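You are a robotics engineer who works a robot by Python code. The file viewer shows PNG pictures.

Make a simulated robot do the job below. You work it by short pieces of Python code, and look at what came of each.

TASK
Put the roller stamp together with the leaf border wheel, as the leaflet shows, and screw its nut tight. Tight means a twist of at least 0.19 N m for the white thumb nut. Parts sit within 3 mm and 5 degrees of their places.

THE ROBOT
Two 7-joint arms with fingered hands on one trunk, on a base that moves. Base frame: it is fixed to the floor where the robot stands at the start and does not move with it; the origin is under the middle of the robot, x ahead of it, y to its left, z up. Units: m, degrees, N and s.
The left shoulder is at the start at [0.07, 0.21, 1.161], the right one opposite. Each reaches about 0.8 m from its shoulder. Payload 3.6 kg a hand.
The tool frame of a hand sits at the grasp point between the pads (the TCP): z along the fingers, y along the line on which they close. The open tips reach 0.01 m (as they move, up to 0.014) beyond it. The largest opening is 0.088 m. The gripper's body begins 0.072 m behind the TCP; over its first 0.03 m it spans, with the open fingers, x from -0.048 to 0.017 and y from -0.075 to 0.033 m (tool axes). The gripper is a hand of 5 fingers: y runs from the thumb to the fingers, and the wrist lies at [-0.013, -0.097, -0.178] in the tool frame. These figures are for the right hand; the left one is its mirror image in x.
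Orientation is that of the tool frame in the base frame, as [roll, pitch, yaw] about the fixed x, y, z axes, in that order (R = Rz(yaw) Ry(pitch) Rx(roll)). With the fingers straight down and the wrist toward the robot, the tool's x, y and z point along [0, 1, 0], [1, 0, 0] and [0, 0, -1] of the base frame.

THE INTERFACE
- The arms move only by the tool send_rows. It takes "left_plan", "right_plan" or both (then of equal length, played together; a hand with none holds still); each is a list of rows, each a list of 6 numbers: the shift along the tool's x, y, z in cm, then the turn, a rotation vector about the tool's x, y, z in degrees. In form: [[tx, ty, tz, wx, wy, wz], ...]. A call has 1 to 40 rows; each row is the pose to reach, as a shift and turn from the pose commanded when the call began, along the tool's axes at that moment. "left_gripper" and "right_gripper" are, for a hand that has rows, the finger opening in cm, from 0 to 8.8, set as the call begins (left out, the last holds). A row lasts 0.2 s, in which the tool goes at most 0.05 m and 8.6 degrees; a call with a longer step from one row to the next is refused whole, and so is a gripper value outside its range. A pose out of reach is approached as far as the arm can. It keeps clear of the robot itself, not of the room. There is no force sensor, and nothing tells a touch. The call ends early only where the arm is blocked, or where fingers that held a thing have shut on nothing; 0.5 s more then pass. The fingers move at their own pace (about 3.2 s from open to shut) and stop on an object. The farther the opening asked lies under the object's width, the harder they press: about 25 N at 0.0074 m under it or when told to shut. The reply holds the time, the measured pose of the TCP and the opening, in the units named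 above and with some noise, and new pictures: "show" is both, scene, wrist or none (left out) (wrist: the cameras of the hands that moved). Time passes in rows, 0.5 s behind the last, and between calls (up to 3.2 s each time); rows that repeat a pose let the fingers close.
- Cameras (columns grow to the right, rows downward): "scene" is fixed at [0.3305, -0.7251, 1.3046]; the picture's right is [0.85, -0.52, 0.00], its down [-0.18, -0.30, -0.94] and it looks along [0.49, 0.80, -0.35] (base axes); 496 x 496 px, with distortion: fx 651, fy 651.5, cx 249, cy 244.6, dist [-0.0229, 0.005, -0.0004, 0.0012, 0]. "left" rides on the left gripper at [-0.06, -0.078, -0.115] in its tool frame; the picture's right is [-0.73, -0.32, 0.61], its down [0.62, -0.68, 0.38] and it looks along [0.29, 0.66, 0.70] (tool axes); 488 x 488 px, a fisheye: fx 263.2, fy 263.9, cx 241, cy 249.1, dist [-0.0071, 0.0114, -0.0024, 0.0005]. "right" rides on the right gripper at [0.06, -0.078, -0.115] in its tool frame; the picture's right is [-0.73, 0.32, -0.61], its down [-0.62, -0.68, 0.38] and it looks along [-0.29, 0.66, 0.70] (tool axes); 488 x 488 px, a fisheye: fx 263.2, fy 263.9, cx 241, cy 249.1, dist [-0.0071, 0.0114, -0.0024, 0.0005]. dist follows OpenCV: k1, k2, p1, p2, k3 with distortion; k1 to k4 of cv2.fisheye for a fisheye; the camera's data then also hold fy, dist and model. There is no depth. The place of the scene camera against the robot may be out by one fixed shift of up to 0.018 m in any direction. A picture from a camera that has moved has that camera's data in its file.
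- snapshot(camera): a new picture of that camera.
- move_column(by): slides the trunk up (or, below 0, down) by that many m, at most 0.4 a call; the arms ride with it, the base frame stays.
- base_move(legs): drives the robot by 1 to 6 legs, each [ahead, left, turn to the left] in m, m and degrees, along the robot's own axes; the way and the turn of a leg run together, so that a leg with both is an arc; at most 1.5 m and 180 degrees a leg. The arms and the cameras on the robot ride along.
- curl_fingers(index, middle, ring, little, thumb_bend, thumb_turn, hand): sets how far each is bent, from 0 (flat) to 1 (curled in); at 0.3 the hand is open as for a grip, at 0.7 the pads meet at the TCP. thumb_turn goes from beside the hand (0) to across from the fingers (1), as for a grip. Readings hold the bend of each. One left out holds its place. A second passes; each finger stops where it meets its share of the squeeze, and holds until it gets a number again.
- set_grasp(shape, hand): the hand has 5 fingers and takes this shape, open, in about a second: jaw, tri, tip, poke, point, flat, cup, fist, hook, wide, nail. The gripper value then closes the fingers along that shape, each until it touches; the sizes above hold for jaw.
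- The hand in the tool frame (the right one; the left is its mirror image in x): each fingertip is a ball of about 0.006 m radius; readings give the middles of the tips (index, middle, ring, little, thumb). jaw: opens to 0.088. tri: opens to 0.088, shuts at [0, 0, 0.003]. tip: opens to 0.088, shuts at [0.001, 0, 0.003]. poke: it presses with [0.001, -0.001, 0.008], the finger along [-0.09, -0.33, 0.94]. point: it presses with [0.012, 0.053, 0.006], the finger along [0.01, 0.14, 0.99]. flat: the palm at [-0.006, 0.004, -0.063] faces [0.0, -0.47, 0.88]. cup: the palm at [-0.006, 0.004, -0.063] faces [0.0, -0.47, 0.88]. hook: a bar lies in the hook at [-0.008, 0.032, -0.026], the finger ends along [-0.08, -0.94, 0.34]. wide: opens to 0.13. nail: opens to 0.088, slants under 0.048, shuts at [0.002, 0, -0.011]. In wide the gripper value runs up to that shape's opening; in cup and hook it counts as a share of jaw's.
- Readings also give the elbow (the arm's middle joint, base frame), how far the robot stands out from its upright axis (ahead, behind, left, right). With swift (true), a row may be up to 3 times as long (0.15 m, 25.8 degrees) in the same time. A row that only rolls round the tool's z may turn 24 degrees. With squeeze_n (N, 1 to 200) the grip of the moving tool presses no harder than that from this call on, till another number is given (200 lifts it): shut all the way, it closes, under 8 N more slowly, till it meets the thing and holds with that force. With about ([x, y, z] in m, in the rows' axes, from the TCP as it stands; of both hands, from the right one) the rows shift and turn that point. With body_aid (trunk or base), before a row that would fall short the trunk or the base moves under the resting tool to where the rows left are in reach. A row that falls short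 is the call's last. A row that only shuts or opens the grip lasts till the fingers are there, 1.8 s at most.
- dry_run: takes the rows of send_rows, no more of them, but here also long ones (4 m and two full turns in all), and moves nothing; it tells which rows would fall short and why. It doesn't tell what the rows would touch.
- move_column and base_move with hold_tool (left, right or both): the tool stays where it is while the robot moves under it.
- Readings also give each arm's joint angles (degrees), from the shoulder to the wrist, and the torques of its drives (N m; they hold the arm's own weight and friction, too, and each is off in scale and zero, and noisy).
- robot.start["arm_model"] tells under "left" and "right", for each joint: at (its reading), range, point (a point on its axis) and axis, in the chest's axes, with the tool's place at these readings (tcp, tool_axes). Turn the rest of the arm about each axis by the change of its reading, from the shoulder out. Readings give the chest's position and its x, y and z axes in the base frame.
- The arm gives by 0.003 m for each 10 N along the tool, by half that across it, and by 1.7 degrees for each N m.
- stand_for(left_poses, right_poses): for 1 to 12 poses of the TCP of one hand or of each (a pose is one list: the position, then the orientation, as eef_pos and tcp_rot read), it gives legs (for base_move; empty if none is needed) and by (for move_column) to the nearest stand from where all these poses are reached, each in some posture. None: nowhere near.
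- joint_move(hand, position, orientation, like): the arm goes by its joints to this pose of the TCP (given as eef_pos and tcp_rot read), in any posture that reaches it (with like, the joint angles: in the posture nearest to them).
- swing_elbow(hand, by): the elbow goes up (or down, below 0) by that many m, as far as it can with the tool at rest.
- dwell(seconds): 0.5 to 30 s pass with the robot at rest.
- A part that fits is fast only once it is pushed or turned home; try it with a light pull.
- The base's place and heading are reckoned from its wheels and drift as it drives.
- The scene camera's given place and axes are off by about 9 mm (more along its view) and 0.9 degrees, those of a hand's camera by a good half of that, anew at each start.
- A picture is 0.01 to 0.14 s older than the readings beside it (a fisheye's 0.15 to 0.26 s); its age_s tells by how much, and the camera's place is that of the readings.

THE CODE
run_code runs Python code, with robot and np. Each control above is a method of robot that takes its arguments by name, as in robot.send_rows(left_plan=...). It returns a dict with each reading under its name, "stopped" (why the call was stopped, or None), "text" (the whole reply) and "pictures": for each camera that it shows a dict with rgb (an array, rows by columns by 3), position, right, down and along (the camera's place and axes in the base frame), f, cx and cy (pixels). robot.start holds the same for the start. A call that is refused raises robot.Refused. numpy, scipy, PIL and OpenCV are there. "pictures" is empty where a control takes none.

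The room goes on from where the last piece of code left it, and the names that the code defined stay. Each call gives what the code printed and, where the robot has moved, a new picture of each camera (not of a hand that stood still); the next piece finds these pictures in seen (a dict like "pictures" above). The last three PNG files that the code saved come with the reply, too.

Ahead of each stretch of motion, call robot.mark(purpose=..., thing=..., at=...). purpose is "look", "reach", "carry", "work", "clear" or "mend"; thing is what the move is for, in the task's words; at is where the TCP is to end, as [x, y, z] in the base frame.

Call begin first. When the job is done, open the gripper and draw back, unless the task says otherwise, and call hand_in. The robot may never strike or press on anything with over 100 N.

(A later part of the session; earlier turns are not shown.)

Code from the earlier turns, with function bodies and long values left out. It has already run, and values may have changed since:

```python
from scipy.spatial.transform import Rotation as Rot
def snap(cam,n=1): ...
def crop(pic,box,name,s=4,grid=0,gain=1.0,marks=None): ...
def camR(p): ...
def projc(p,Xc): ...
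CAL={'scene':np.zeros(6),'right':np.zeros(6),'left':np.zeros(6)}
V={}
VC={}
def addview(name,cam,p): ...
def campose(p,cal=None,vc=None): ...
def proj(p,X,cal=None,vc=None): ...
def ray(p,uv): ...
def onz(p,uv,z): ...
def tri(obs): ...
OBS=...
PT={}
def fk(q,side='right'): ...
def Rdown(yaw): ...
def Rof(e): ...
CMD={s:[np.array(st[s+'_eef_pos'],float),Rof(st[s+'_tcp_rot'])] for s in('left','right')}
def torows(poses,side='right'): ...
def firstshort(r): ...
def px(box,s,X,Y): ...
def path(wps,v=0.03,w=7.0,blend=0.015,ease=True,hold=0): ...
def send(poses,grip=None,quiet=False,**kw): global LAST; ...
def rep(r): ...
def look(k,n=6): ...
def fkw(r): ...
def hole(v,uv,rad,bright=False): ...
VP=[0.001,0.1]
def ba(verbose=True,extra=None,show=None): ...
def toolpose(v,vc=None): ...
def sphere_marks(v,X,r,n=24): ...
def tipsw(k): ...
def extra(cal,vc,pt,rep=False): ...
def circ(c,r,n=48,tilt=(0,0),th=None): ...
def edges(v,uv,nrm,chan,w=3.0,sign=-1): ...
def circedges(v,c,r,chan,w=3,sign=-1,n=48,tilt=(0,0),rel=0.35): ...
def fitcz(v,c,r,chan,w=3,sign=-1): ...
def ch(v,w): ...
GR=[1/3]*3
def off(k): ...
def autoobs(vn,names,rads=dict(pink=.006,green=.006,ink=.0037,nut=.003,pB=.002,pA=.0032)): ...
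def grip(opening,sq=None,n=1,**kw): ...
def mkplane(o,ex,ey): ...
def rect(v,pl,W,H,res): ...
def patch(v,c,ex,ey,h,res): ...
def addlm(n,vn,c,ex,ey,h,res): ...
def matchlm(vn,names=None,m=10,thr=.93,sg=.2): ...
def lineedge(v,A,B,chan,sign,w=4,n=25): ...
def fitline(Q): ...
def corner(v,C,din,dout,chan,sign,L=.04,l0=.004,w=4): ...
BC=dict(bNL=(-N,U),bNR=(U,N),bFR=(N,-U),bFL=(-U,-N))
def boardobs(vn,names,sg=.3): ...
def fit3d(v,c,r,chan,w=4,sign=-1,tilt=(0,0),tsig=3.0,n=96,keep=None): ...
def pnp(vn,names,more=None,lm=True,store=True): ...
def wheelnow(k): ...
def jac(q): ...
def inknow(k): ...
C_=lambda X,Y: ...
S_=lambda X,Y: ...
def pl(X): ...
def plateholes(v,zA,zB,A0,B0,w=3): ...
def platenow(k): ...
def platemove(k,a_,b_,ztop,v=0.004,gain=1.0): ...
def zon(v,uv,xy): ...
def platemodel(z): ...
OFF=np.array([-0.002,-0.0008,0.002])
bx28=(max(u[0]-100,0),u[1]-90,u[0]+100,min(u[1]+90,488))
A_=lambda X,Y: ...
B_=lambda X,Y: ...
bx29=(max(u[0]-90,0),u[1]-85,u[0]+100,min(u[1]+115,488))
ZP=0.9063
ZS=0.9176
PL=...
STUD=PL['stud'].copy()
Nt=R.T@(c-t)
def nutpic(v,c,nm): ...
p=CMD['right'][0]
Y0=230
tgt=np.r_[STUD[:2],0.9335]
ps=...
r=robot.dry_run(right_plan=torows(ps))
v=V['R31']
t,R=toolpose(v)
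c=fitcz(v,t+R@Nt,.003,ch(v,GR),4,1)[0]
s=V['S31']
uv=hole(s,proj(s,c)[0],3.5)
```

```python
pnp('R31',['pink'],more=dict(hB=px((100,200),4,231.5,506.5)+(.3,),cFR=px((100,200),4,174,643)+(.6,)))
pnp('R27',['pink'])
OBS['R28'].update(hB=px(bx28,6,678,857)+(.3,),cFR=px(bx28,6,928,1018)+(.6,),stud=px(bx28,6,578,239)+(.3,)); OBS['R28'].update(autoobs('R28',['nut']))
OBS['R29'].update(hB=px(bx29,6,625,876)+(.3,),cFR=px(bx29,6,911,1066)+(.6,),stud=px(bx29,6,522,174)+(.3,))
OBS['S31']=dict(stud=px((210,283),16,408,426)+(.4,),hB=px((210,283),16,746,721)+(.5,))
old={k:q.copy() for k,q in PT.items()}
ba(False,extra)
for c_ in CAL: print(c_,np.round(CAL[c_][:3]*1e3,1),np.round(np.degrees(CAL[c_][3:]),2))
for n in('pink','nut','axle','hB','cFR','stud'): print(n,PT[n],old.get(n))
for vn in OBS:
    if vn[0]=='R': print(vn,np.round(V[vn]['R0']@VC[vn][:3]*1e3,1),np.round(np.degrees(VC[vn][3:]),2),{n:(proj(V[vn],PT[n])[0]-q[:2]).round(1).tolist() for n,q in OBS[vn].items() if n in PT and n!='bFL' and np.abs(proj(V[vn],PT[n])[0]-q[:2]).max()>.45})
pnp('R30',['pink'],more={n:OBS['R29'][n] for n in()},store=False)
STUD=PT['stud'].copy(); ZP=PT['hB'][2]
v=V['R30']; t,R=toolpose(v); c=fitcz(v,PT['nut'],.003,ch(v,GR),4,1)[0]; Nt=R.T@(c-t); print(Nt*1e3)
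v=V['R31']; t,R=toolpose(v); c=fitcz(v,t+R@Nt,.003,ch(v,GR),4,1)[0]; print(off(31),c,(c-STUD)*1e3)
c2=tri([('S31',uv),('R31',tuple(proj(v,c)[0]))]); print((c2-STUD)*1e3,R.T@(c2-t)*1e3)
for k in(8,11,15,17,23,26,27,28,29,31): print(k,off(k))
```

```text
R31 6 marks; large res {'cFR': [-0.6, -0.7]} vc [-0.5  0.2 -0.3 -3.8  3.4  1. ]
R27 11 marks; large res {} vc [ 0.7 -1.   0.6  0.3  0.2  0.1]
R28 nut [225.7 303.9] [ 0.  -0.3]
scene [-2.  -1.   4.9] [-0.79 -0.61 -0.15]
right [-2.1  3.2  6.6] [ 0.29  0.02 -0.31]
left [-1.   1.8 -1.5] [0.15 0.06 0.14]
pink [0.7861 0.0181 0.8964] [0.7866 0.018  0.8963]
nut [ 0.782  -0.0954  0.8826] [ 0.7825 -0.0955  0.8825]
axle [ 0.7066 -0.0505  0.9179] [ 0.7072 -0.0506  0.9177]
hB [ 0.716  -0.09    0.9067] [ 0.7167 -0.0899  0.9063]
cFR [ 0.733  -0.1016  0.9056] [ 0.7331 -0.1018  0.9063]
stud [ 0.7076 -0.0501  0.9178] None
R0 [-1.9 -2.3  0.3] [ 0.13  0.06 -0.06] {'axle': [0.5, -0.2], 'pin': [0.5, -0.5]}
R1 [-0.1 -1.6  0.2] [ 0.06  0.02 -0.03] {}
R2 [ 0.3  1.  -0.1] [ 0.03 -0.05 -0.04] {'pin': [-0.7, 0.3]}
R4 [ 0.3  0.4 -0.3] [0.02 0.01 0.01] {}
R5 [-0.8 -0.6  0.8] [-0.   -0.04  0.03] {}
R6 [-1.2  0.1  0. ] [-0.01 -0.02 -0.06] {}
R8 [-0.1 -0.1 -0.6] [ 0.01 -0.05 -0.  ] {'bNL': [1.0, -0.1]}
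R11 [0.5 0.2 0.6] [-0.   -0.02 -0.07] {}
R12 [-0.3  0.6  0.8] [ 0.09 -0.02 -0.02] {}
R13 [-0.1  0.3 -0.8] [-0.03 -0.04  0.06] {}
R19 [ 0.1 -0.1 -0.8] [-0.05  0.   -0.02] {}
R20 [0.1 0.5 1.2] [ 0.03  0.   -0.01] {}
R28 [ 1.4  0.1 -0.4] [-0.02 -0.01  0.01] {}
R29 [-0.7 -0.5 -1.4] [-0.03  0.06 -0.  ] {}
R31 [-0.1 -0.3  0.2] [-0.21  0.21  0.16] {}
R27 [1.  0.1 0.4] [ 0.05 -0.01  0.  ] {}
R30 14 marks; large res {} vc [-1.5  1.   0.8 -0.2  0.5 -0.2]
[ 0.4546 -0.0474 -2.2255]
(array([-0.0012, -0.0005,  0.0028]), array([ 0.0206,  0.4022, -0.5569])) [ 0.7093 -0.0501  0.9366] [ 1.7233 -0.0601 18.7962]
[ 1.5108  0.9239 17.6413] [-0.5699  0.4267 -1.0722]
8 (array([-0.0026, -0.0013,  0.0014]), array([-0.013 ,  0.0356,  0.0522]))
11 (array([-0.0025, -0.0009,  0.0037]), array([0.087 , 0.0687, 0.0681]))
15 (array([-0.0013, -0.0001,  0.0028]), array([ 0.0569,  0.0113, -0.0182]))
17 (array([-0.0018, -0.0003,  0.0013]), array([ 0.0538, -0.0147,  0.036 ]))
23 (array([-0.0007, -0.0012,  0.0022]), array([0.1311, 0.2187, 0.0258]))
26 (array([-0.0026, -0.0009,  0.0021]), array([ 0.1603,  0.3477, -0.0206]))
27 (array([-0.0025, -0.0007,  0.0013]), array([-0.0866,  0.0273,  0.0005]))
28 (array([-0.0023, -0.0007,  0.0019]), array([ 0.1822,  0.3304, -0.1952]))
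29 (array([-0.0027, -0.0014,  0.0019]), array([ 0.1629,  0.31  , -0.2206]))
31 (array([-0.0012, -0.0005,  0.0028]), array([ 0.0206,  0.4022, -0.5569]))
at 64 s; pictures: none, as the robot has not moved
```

```python
VP[1]=0.2
Nt=np.array([-0.0003,0.0001,-0.0014])
p=CMD['right'][0]+[-0.00155,-0.0007,-0.0038]
send(path([(p,Rdown(226))],v=0.003))
def pinobs(vn):
    """centre of the plate's small hole (bright pin tip inside)"""
    v=V[vn]; uv=proj(v,PT['hB'])[0]
    best=None
    c,r_,e=fitcz(v,PT['hB'],.0027,ch(v,[0,-1,1]),3,1)
    return tuple(proj(v,c)[0])+(.4,),r_,e
def nutnow(k,names=('pink',),usepin=True,pic=True,scene=True):
    vn='R%d'%k; v=V[vn]
    pnp(vn,list(names),store=False)
    if usepin:
        o,r_,e=pinobs(vn)
        if abs(r_-.0027)<.0006: pnp(vn,list(names),more=dict(hB=o),store=False)
    t,R=toolpose(v); c=fitcz(v,t+R@Nt,.003,ch(v,GR),4,1)[0]
    print('off',off(k),'nut-stud',(c-STUD)*1e3,'in hand',R.T@(c-t)*1e3)
    print('wheel',fitcz(v,[*STUD[:2],.8997],.0263,ch(v,[-1,1,0]),4))
    s=V['S%d'%k]
    if scene:
        uv=hole(s,proj(s,c)[0],3.5); c2=tri([('S%d'%k,uv),(vn,tuple(proj(v,c)[0]))]); print('scene',uv,'tri',(c2-STUD)*1e3,R.T@(c2-t)*1e3)
    if pic:
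        crop(s,(205,283,275,338),'a.png',14,5,2.2,list(proj(s,np.r_[circ(c,.012),[STUD,c,PT['hB']]])))
        crop(v,(190,255,285,345),'b.png',10,5,1.8,list(proj(v,np.r_[circ(c,.012),circ(c-[0,0,.009],.012),[STUD,c]])))
    return c
look(32,6); c=nutnow(32)
```

```text
t 65.1 pos [0.7063, -0.0505, 0.9289] rot [179.9, -0.2, -134.0] err mm [-2.4 -0.5  1.2] w 0.0171
  tips [[8.0, 12.5, 3.0], [-7.3, 13.5, 3.8], [-21.1, -3.2, -55.0], [-30.7, -5.1, -59.1], [-1.7, -16.4, 2.1]] 
  q [95.1, 55.0, -107.0, 94.3, 130.2, -77.0, -94.1] tau [11.8, -0.11, 6.4, 0.05, 0.72, -0.03, 0.04] chest [0.2286, 0.0688, 1.1622]
R32 3 marks; large res {} vc [ 0.1  0.3  0.2  0.5 -0.5 -0.5]
R32 4 marks; large res {} vc [ 0.1  0.5  0.2  0.6 -0.5 -0.6]
off (array([-0.0016, -0.0002,  0.0011]), array([0.0198, 0.4593, 0.163 ])) nut-stud [-0.3633  0.3382 12.4526] in hand [-0.4487  0.2134 -1.4001]
wheel (array([ 0.7072, -0.0497,  0.8997]), np.float64(0.026310810982571632), np.float64(0.1062952428371143))
scene (235.1, 300.09) tri [-0.1576 -0.6017 13.3383] [ 0.0916 -0.5807 -2.2878]
at 65 s; pictures: scene, right, a.png, b.png
```

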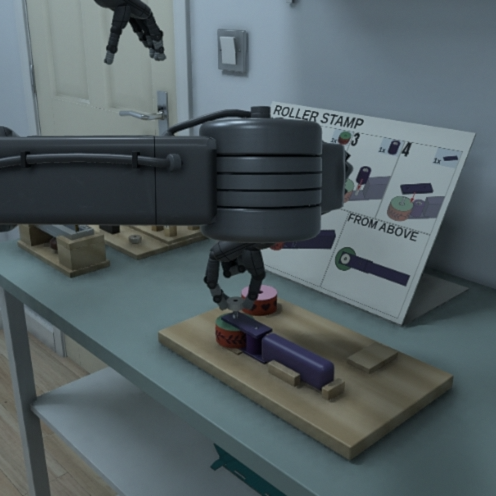

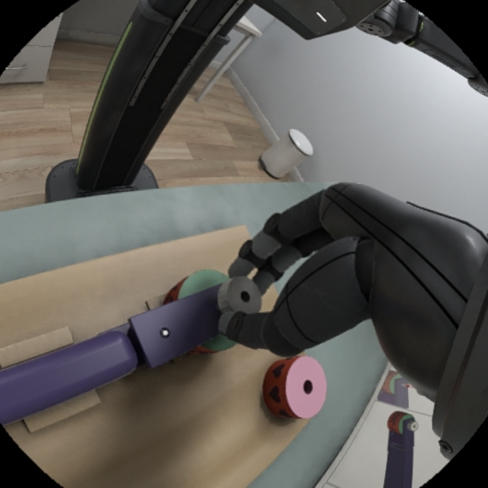

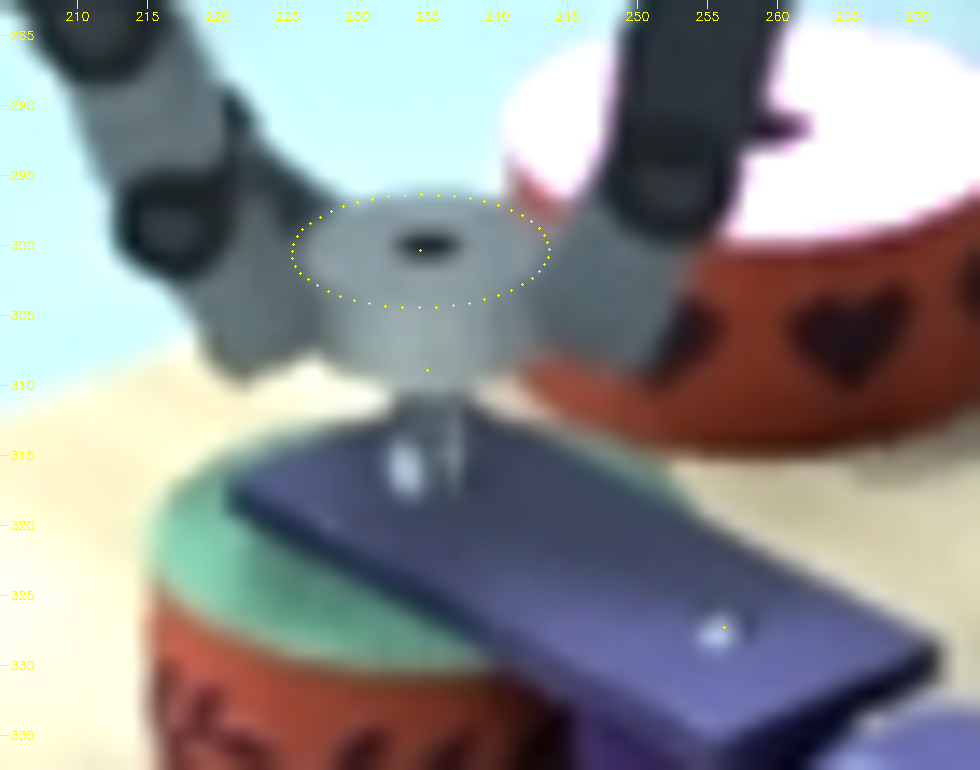

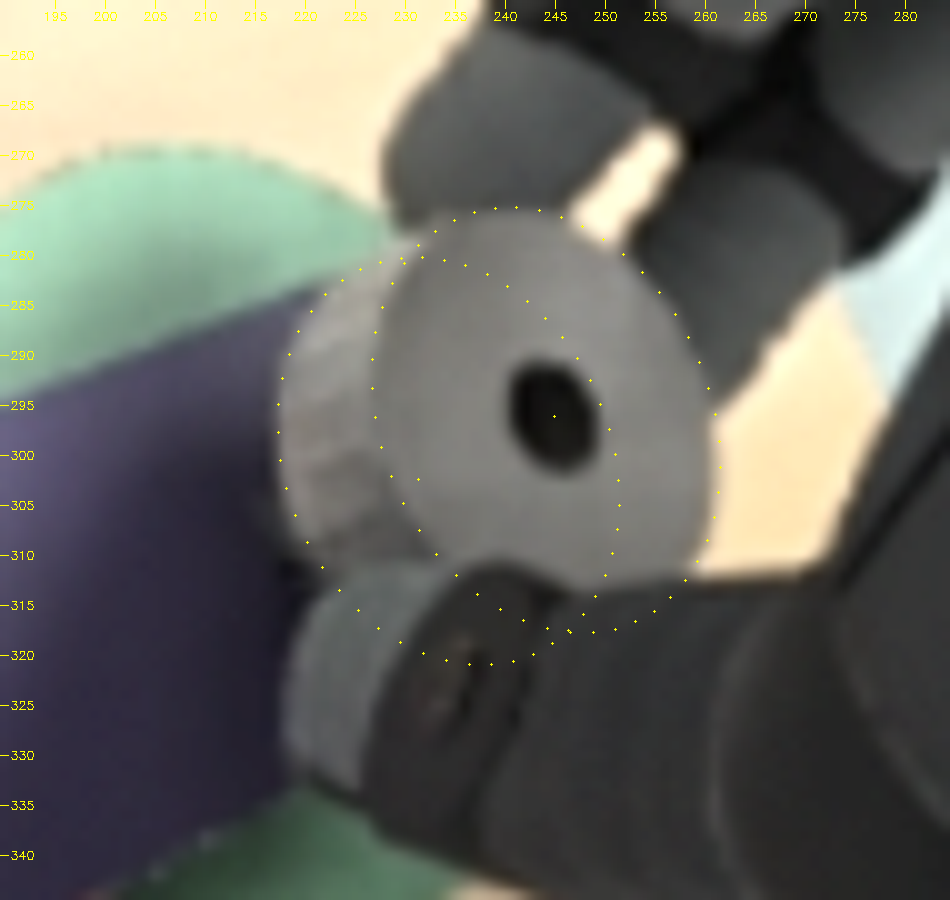

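```python
p=CMD['right'][0]+[0,0,-0.003]
send(path([(p,Rdown(226))],v=0.0015))
look(33,6); c=nutnow(33)
```

```text
t 66.3 pos [0.7062, -0.0507, 0.9275] rot [179.9, -0.2, -134.0] err mm [-2.5 -0.7  2.8] w 0.0168
  tips [[7.9, 13.5, 3.8], [-7.7, 13.2, 4.4], [-21.1, -3.2, -55.0], [-30.7, -5.1, -59.1], [-0.3, -16.3, 2.6]] 
  q [94.8, 55.0, -107.0, 94.3, 130.0, -76.8, -94.3] tau [10.7, 0.09, 5.46, 0.17, 0.2, 0.0, -0.03] chest [0.2284, 0.069, 1.1622]
R33 3 marks; large res {} vc [-0.3  0.2  0.2  0.3 -0.6 -0.1]
R33 4 marks; large res {} vc [-0.3  0.4  0.5  0.3 -0.5 -0.2]
off (array([-0.0017, -0.0001,  0.002 ]), array([-0.03  ,  0.4692,  0.0348])) nut-stud [-0.7655 -0.4435 10.3874] in hand [ 0.3846 -0.1616 -1.3973]
wheel (array([ 0.7072, -0.0497,  0.8997]), np.float64(0.026295938148183807), np.float64(0.09064804284410893))
scene (235.2, 301.48) tri [-0.5478 -1.6971 11.7936] [ 1.1442 -1.1808 -2.8045]
at 66 s; pictures: scene, a.png, b.png
```

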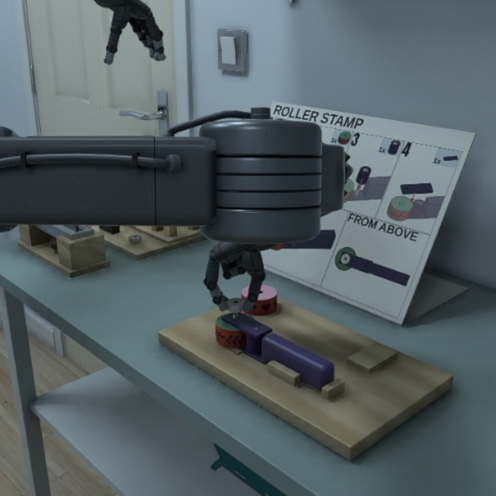

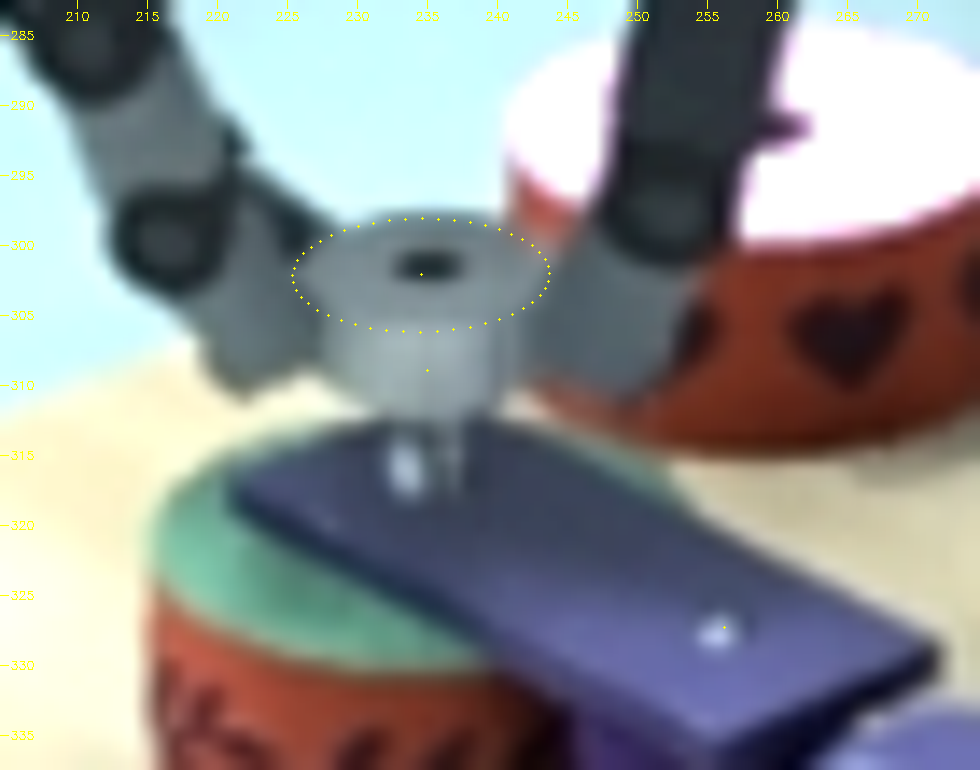

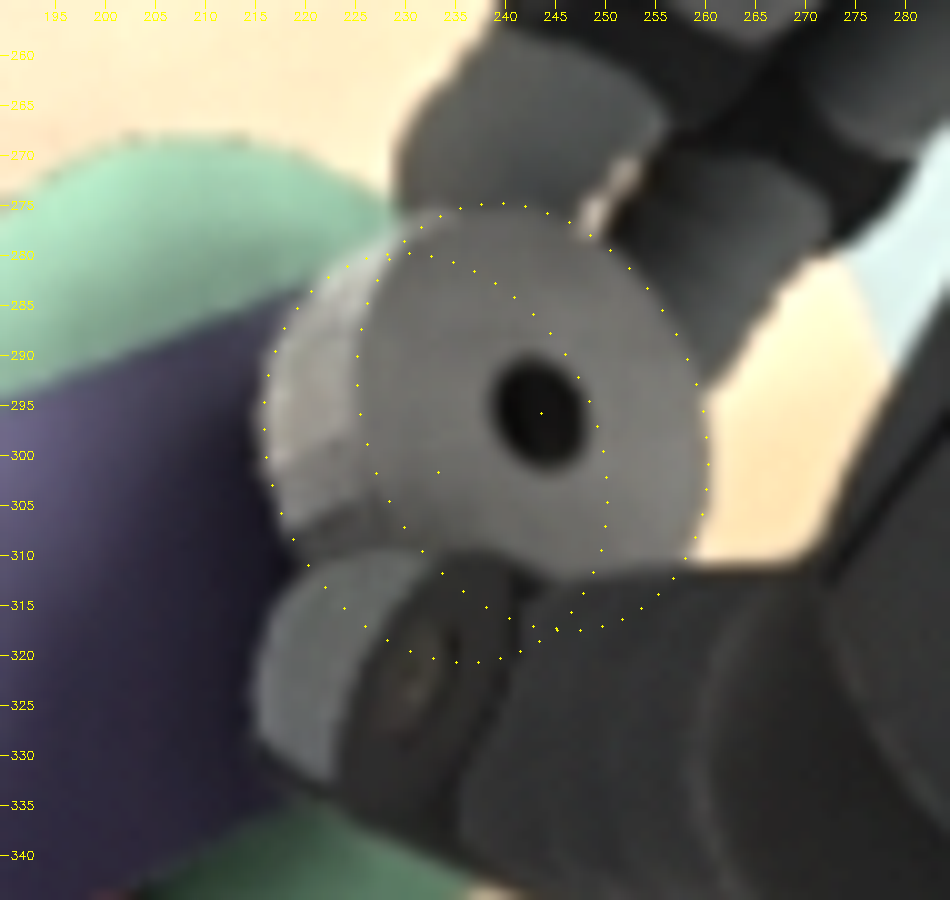

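```python
robot.mark(purpose="work",thing="white thumb nut",at=[STUD[0],STUD[1],0.918])
def curyaw(): return YAW[0]
YAW=[226.]
def turnposes(p0,y0,p1,y1,step):
    n=int(np.ceil(abs(y1-y0)/step*1.25)); u=np.arange(1,n+1)/n; u=0.5*u+0.5*(3*u**2-2*u**3)
    return [(p0+(p1-p0)*x,Rdown(y0+(y1-y0)*x)) for x in u]
def turn(y1,dp=(0,0,0),step=12,pre=0,**kw):
    p0=CMD['right'][0]; ps=[(p0,CMD['right'][1])]*pre+turnposes(p0,YAW[0],p0+np.array(dp),y1,step)
    r=send(ps,**kw); YAW[0]=y1; return r
turn(140,(0.0003,0,-0.0003),step=10)
look(34,4); c=nutnow(34,scene=False)
```

```text
t 69.1 pos [0.706, -0.0514, 0.9249] rot [-179.8, 0.1, 139.9] err mm [-3.  -1.4  0.5] w 0.0173
  tips [[6.7, 13.6, 3.0], [-7.7, 13.2, 4.4], [-21.1, -3.2, -55.0], [-30.7, -5.1, -59.1], [-0.3, -16.3, 2.6]] 
  q [110.6, 72.4, -124.0, 127.1, 71.4, -40.0, 23.9] tau [8.43, -2.87, 5.79, 0.12, -0.41, 0.18, -0.01] chest [0.2272, 0.0681, 1.1556]
R34 12 marks; large res {'pink': [-7.6, -11.7], 'f3': [0.5, 0.4], 'f17': [0.5, 0.5]} vc [-4.4 -3.5  1.  -1.5  1.7  2.2]
off (array([-0.0047,  0.0025, -0.0006]), array([-0.0927, -0.0961, -0.7848])) nut-stud [-3.5421  2.7422  7.4283] in hand [ 0.2377 -0.0139 -1.4012]
wheel (array([ 0.706 , -0.0488,  0.8997]), np.float64(0.028485128719915195), np.float64(0.323011492095196))
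at 69 s; pictures: scene, right, a.png, b.png
```

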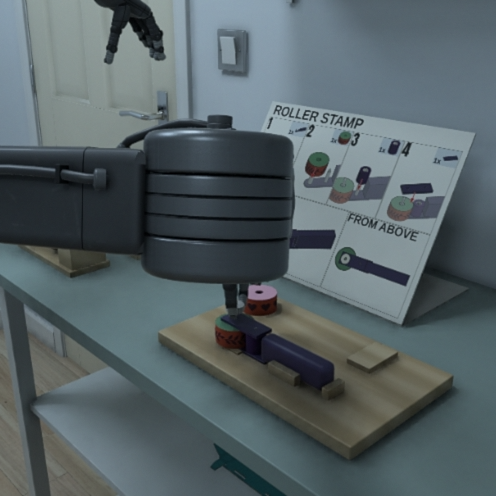

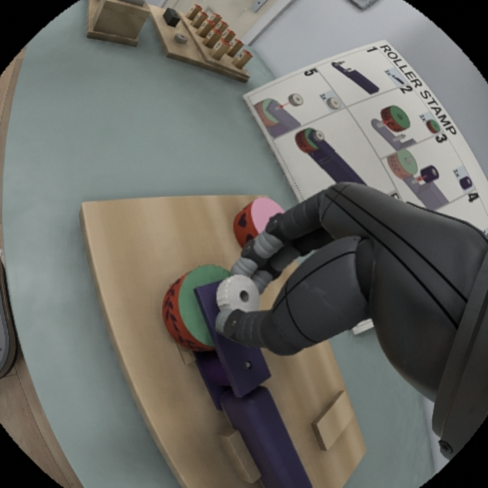

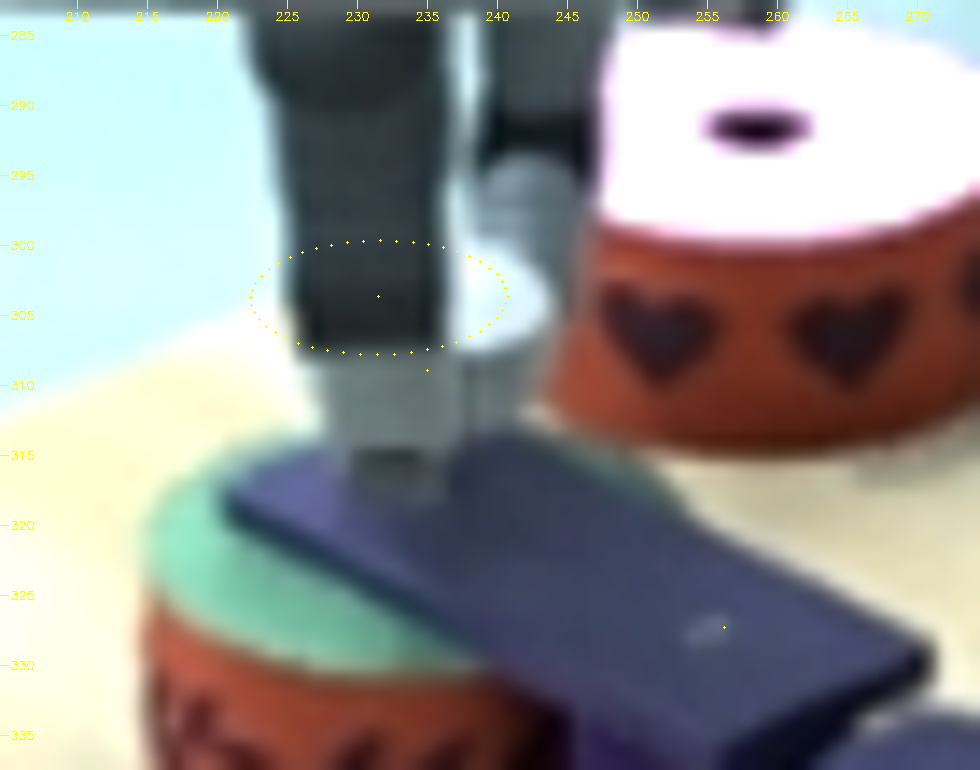

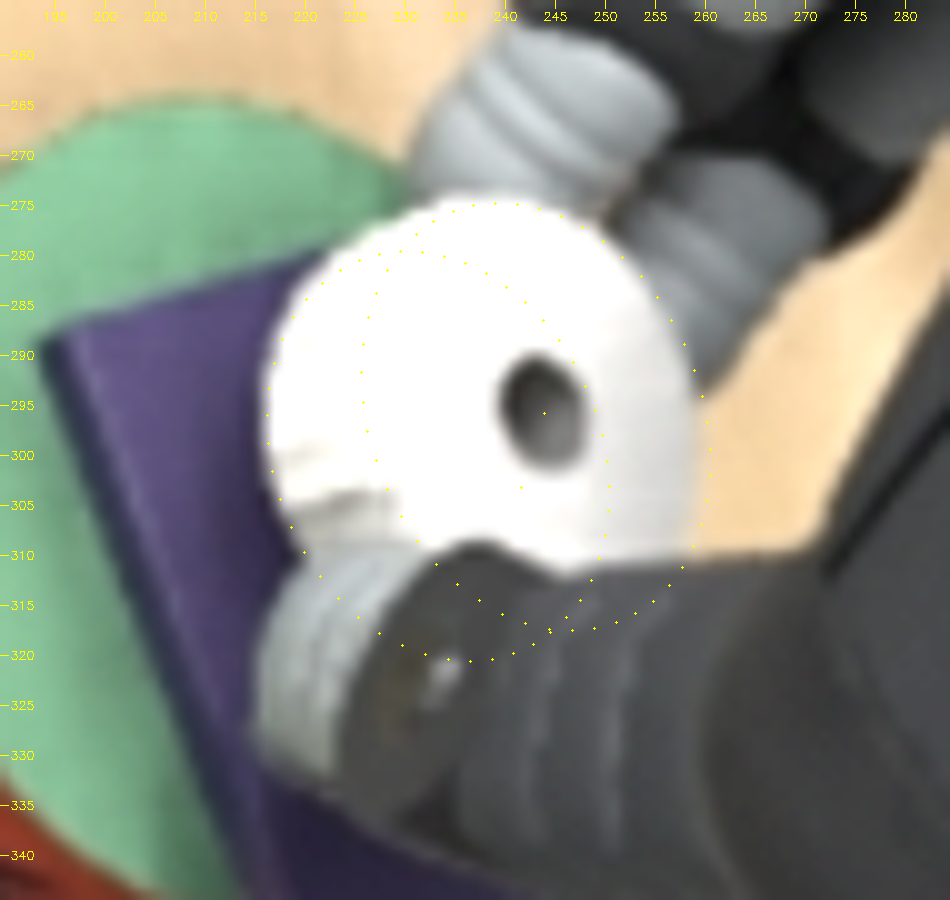

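```python
PT['bNL2']=corner(V['R8'],PT['bNL'],*BC['bNL'],ch(V['R8'],[1,0,-1]),-1)[0]; print(PT['bNL2'],PT['bNL'])
def locate(k,names=(),bnl=True):
    vn='R%d'%k; v=V[vn]; VC[vn]=np.zeros(6); more={}
    if bnl:
        c=corner(v,PT['bNL2'],*BC['bNL'],ch(v,[1,0,-1]),-1)
        if c is not None and max(c[1])<.3: more['bNL2']=tuple(proj(v,c[0])[0])+(.3,)
    o,r_,e=pinobs(vn)
    if abs(r_-.0027)<.0006: more['hB']=o[:2]+(.8,)
    pnp(vn,list(names),more=more,store=False); print(list(more))
    t,R=toolpose(v); w=fitcz(v,[*STUD[:2],.8997],.0263,ch(v,[-1,1,0]),4)
    c=fitcz(v,t+R@Nt,.003,ch(v,GR),5,1); uv=proj(v,c[0])[0]
    print('off',off(k),'tcp',t,'wheel',w[0],round(w[1],4),'nut z',zon(v,uv,w[0]),'uv',uv.round(1))
    return t,w[0],uv
locate(34); locate(33,['pink'],False); locate(32,['pink'],False)
r=robot.dry_run(right_plan=torows(turnposes(CMD['right'][0],140,CMD['right'][0]-[0,0,.002],46,10))); print(r['text'][:200])
```

```text
[0.6277 0.0293 0.8698] [0.6283 0.0289 0.8698]
R34 13 marks; large res {'bNL2': [1.5, 0.0], 'hB': [0.3, -0.4]} vc [ 0.5  1.6  2.1  1.3 -0.2 -0.7]
['bNL2', 'hB']
off (array([-0.0005, -0.0014, -0.0004]), array([-0.06  , -0.0505,  0.0952])) tcp [ 0.7085 -0.0514  0.924 ] wheel [ 0.7076 -0.0504  0.8997] 0.0263 nut z (np.float64(0.9259), np.float64(1.07)) uv [243.9 295.8]
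R33 4 marks; large res {} vc [-0.3  0.3  0.4  0.3 -0.5 -0.2]
['hB']
off (array([-0.0018, -0.0002,  0.0021]), array([-0.0373,  0.4725,  0.0354])) tcp [ 0.707  -0.0502  0.9268] wheel [ 0.7071 -0.0497  0.8997] 0.0263 nut z (np.float64(0.9273), np.float64(0.46)) uv [243.6 295.9]
R32 4 marks; large res {} vc [ 0.1  0.4  0.2  0.5 -0.5 -0.5]
['hB']
off (array([-0.0017, -0.0002,  0.0011]), array([0.0117, 0.4557, 0.1482])) tcp [ 0.707  -0.0502  0.9288] wheel [ 0.7072 -0.0497  0.8997] 0.0263 nut z (np.float64(0.9302), np.float64(0.01)) uv [244.9 296.2]
every row is in reach
right fingertips at the last pose, as now bent (base frame): [[0.721, -0.056, 0.921], [0.71, -0.065, 0.92], [0.689, -0.064, 0.979], [0.681, -0.07, 0.983], [0.694, -0.039, 0.922]]
at 69 s; pictures: scene
```

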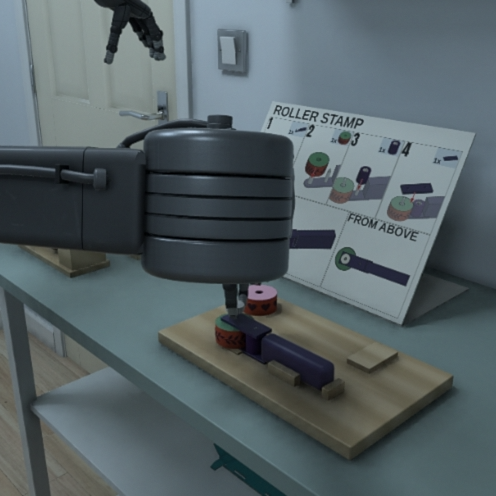

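```python
turn(46,(0,0.0003,-0.0012),step=10)
look(35,4); locate(35,['pink'],False)
crop(V['R35'],(170,240,300,360),'a.png',8,10,1.2)
crop(V['S35'],(205,283,275,338),'b.png',14,5,2.2)
```

```text
t 72.1 pos [0.7056, -0.0518, 0.9233] rot [-179.8, -0.1, 45.9] err mm [-3.4 -2.1  0.1] w 0.0172
  tips [[8.0, 13.4, 3.0], [-7.7, 13.2, 4.4], [-21.1, -3.2, -55.0], [-30.7, -5.1, -59.1], [-0.3, -16.3, 2.6]] 
  q [122.2, 34.4, -138.5, 126.9, 70.9, -81.2, 145.6] tau [10.95, -1.96, 4.74, -1.18, -0.27, -0.49, 0.02] chest [0.2275, 0.0684, 1.1556]
R35 3 marks; large res {} vc [-0.   0.2 -0.5  1.2 -0.1 -2.1]
[]
off (array([-0.0024, -0.0013,  0.0016]), array([-0.0382, -0.0041,  0.3231])) tcp [ 0.7067 -0.0511  0.9248] wheel [ 0.7065 -0.0504  0.8997] 0.0264 nut z (np.float64(0.9271), np.float64(0.14)) uv [244.6 296.2]
at 72 s; pictures: scene, right, a.png, b.png
```

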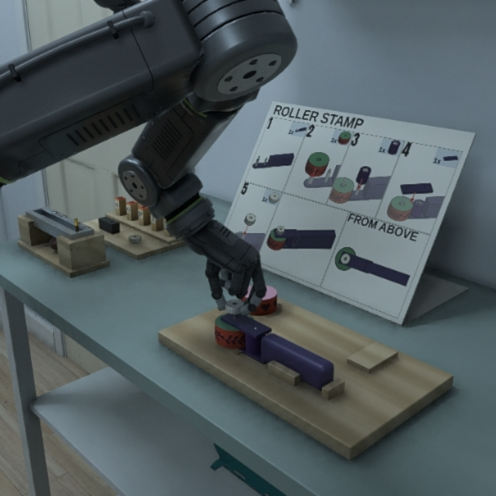

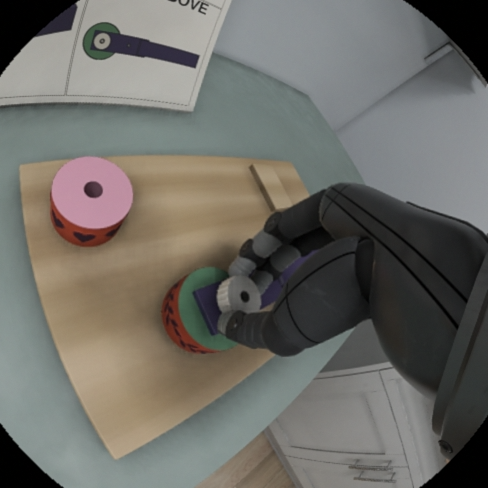

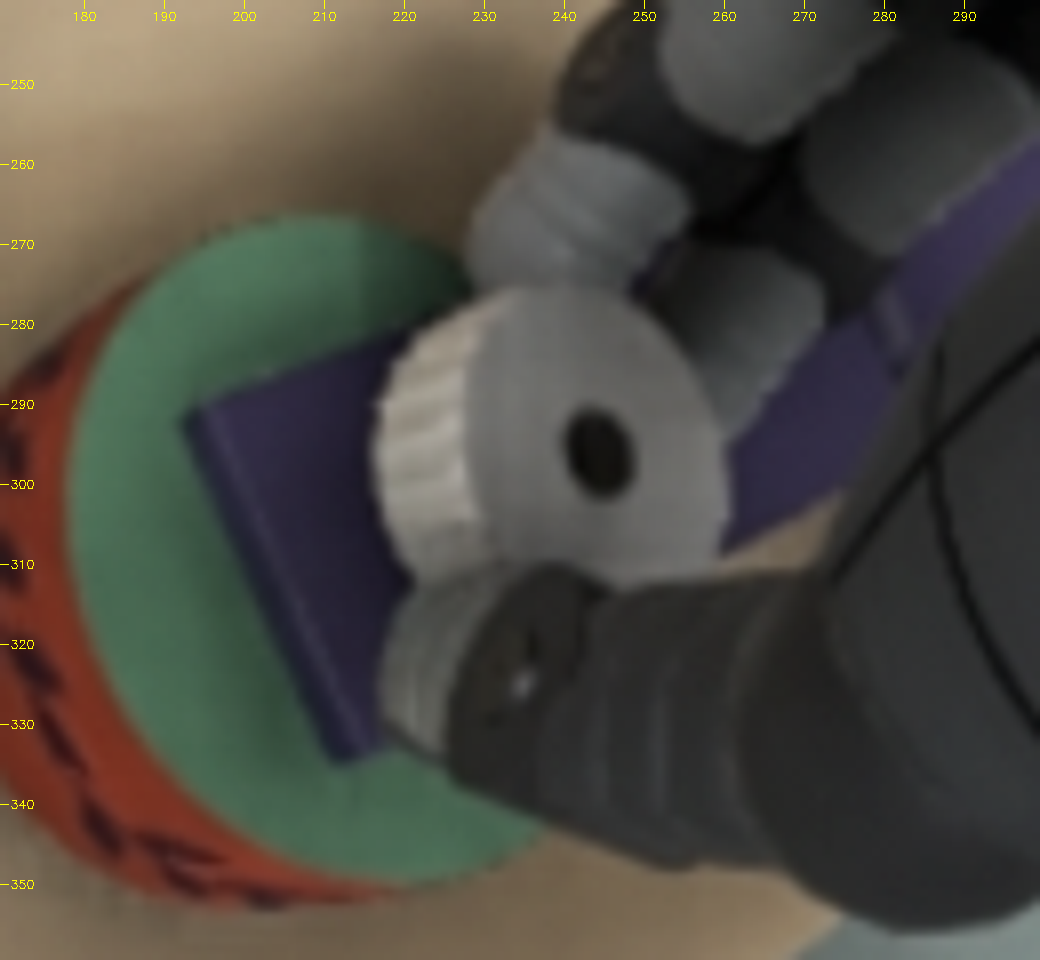

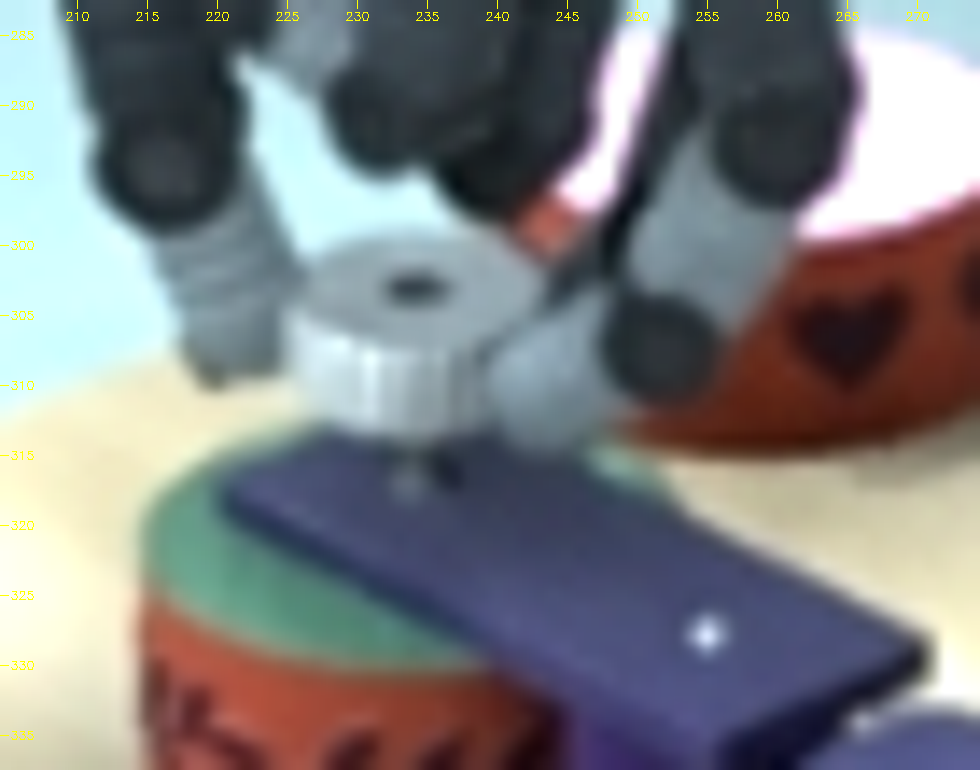

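```python
def nutz(k,uv0=(234.6,304)):
    s=V['S%d'%k]; uv=hole(s,uv0,3.3); return uv,zon(s,uv,STUD)
print([nutz(k,u) for k,u in((32,(235,300)),(33,(235,301.5)),(35,(234,303)))])
ps=turnposes(CMD['right'][0],46,CMD['right'][0],226,18)
r=robot.dry_run(right_plan=torows(ps+ps[::-1])); print(r['text'][:150])
if firstshort(r) is None:
    turn(226,(0,0,0),step=18,pre=4,grip=3.6)
    look(36,6); locate(36,['pink'],False); print(nutz(36,(234.5,303)))
    crop(V['R36'],(170,240,300,360),'a.png',8,10,1.5)
    crop(V['S36'],(205,283,275,338),'b.png',14,5,2.2)
```

```text
[((235.09, 300.08), (np.float64(0.9307), np.float64(0.24))), ((235.19, 301.47), (np.float64(0.9287), np.float64(0.35))), ((234.21, 303.2), (np.float64(0.9262), np.float64(0.96)))]
right hand would fall short: row 13, 14, 15 (row 13: joint 3, 6, 7 at its end (1 is at the shoulder); short by 0.002 m and 120.0 degrees; another post
at 72 s; pictures: scene
```

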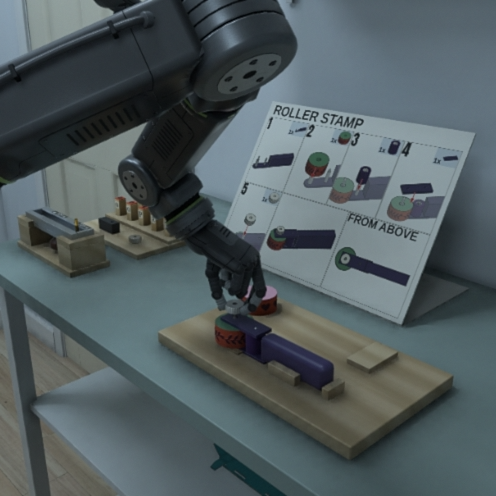

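```python
print(np.round([q[5] for q in torows(ps)]))
def torows(poses,side='right'):
    p0,R0_=CMD[side]; out=[]; prev=np.zeros(3)
    for p,R in poses:
        w=np.degrees(Rot.from_matrix(R0_.T@R).as_rotvec()); n=np.linalg.norm(w)
        if n>1e-6:
            w2=w*(n-360)/n
            if np.linalg.norm(w2-prev)<np.linalg.norm(w-prev): w=w2
        prev=w; out.append(np.r_[R0_.T@(np.array(p)-p0)*100,w].round(5).tolist())
    return out
r=robot.dry_run(right_plan=torows(ps+ps[::-1])); print(r['text'][:150])
if firstshort(r) is None:
    turn(226,(0,0,0),step=18,pre=4,grip=3.6)
    look(36,6); locate(36,['pink'],False); print(nutz(36,(234.5,303)))
    crop(V['R36'],(170,240,300,360),'a.png',8,10,1.5)
    crop(V['S36'],(205,283,275,338),'b.png',14,5,2.2)
```

```text
[  -8.  -20.  -33.  -48.  -64.  -81.  -99. -116. -132. -147. -160. -172.  180.]
every row is in reach
right fingertips at the last pose, as now bent (base frame): [[0.721, -0.052, 0.921], [0.712, -0.064, 0.92], [0.691, -0.066, 0.9
t 77.1 pos [0.7053, -0.0515, 0.9234] rot [179.7, 0.0, -133.9] err mm [-3.7 -1.8  0.2] w 0.0366
  tips [[8.3, 23.9, 3.2], [-7.0, 23.6, 3.3], [-21.0, -6.7, -47.3], [-29.4, -6.6, -52.3], [-0.6, -24.7, 3.5]] 
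  q [97.8, 54.8, -110.5, 94.6, 131.9, -75.8, -95.4] tau [11.94, -1.38, 6.4, -0.24, 0.6, -0.12, -0.02] chest [0.2273, 0.0685, 1.1567]
R36 4 marks; large res {'hB': [0.1, 1.0]} vc [-0.1  0.2  0.1 -2.1  1.1  2.8]
['hB']
off (array([-0.0017, -0.0011,  0.0011]), array([ 0.2297,  0.3338, -0.4938])) tcp [ 0.7073 -0.0508  0.9243] wheel [ 0.7065 -0.0494  0.8997] 0.0264 nut z (np.float64(0.9222), np.float64(0.05)) uv [241.8 296.1]
((234.31, 305.7), (np.float64(0.9226), np.float64(0.86)))
at 77 s; pictures: scene, right, a.png, b.png
```

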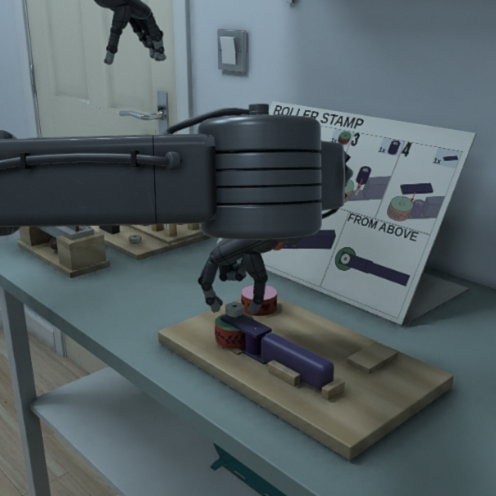

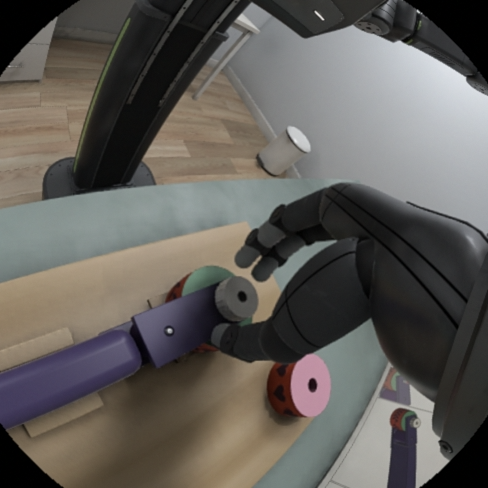

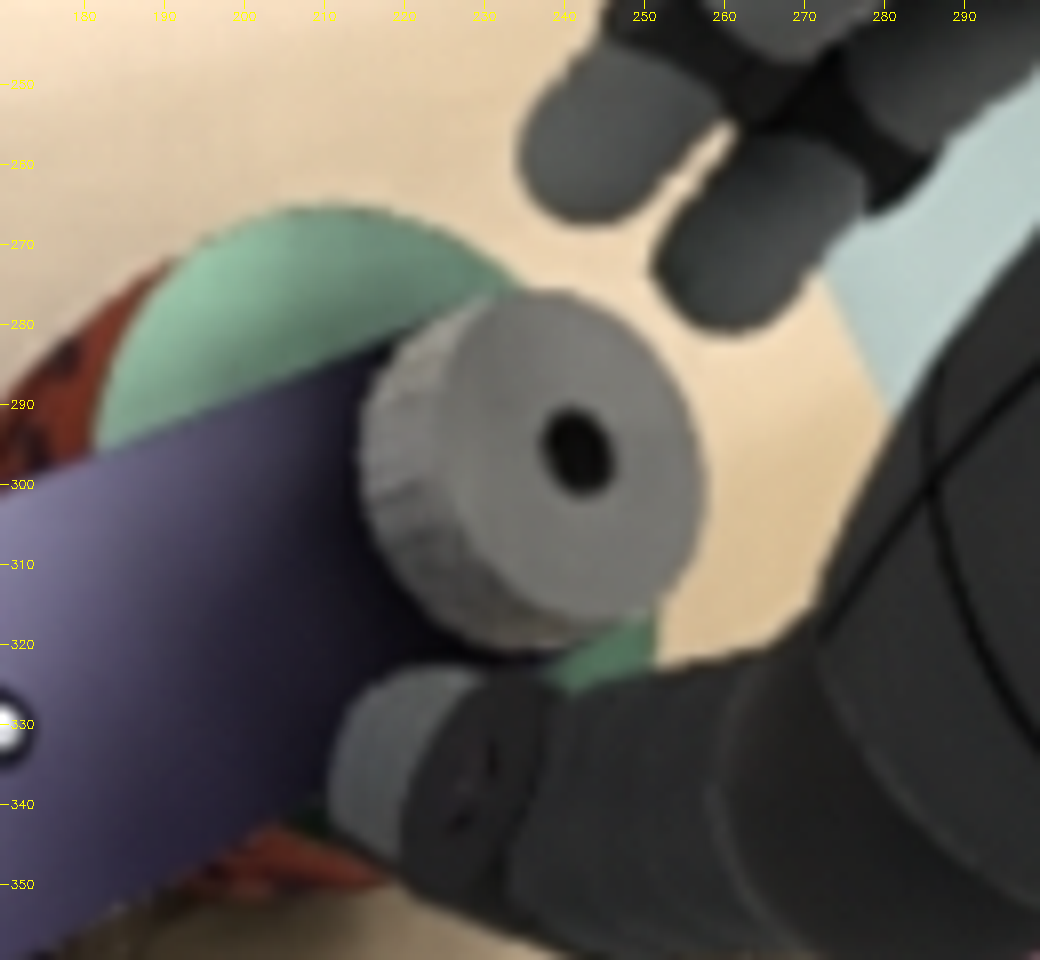

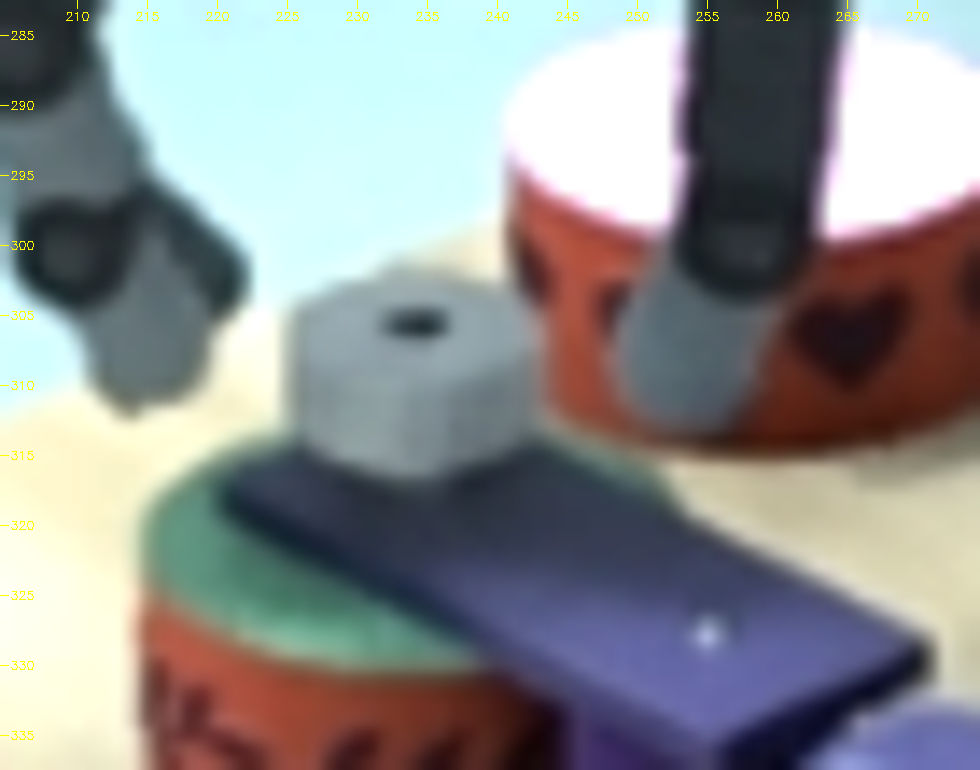

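```python
send(path([(CMD['right'][0]+[-0.0003,0.0008,-0.0033],Rdown(226))],v=0.003),quiet=True)
grip(0,10)
look(37,4); locate(37,['pink'],False); print(nutz(37,(234.5,305.7)))
p0=CMD['right'][0]; p1=p0-[0,0,.0009]
send([(p1,Rdown(226))]+turnposes(p1,226,p1-[0,0,.0004],50,12)); YAW[0]=50
look(38,6); locate(38,['pink'],True); print(nutz(38,(234.5,306)))
crop(V['R38'],(170,240,300,360),'a.png',8,10,1.5)
crop(V['S38'],(205,283,275,338),'b.png',14,5,2.2)
```

```text
t 80.6 pos [0.7062, -0.0499, 0.9203] rot [179.8, -0.1, -134.0] err mm [-2.5 -1.   0.4] w 0.0172
  tips [[6.6, 14.7, 3.3], [-6.8, 14.3, 3.0], [-20.6, -4.9, -54.6], [-30.2, -5.1, -58.5], [0.2, -16.1, 3.2]] 
  q [97.4, 54.7, -110.5, 94.6, 131.5, -75.4, -95.3] tau [13.22, -0.93, 7.17, 0.57, 1.39, 0.16, 0.03] chest [0.2271, 0.0692, 1.1568]
R37 4 marks; large res {'hB': [-0.1, 1.6]} vc [ 0.8  0.4  0.5  0.6 -0.2 -0.1]
['hB']
off (array([-0.0019, -0.0014,  0.0004]), array([0.1005, 0.2592, 0.188 ])) tcp [ 0.7068 -0.0503  0.9203] wheel [ 0.7066 -0.0495  0.8997] 0.0262 nut z (np.float64(0.9225), np.float64(0.0)) uv [246.1 295.2]
((234.25, 305.66), (np.float64(0.9226), np.float64(0.94)))
t 85.2 pos [0.7065, -0.0487, 0.9203] rot [-179.8, 0.0, 50.1] err mm [-2.2  0.2  1.7] w 0.0176
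  tips [[7.8, 14.0, 3.2], [-7.7, 15.4, 3.0], [-20.6, -4.1, -55.1], [-30.7, -4.4, -59.0], [0.2, -16.1, 3.2]] 
  q [121.0, 36.1, -137.7, 128.0, 67.6, -81.1, 142.9] tau [11.36, -2.15, 4.92, -0.98, -0.28, -0.71, 0.02] chest [0.2276, 0.0697, 1.1545]
R38 5 marks; large res {'bNL2': [0.4, -0.0], 'hB': [-0.4, -0.7]} vc [-0.4  0.5 -0.2  1.4 -0.3 -1.8]
['bNL2', 'hB']
off (array([-0.0024, -0.0008,  0.0015]), array([0.08  , 0.0527, 0.3808])) tcp [ 0.7063 -0.0497  0.9201] wheel [ 0.707  -0.0513  0.8997] 0.0265 nut z (np.float64(0.9217), np.float64(0.02)) uv [246.3 294.4]
((234.19, 305.84), (np.float64(0.9224), np.float64(1.02)))
at 85 s; pictures: scene, right, a.png, b.png
```

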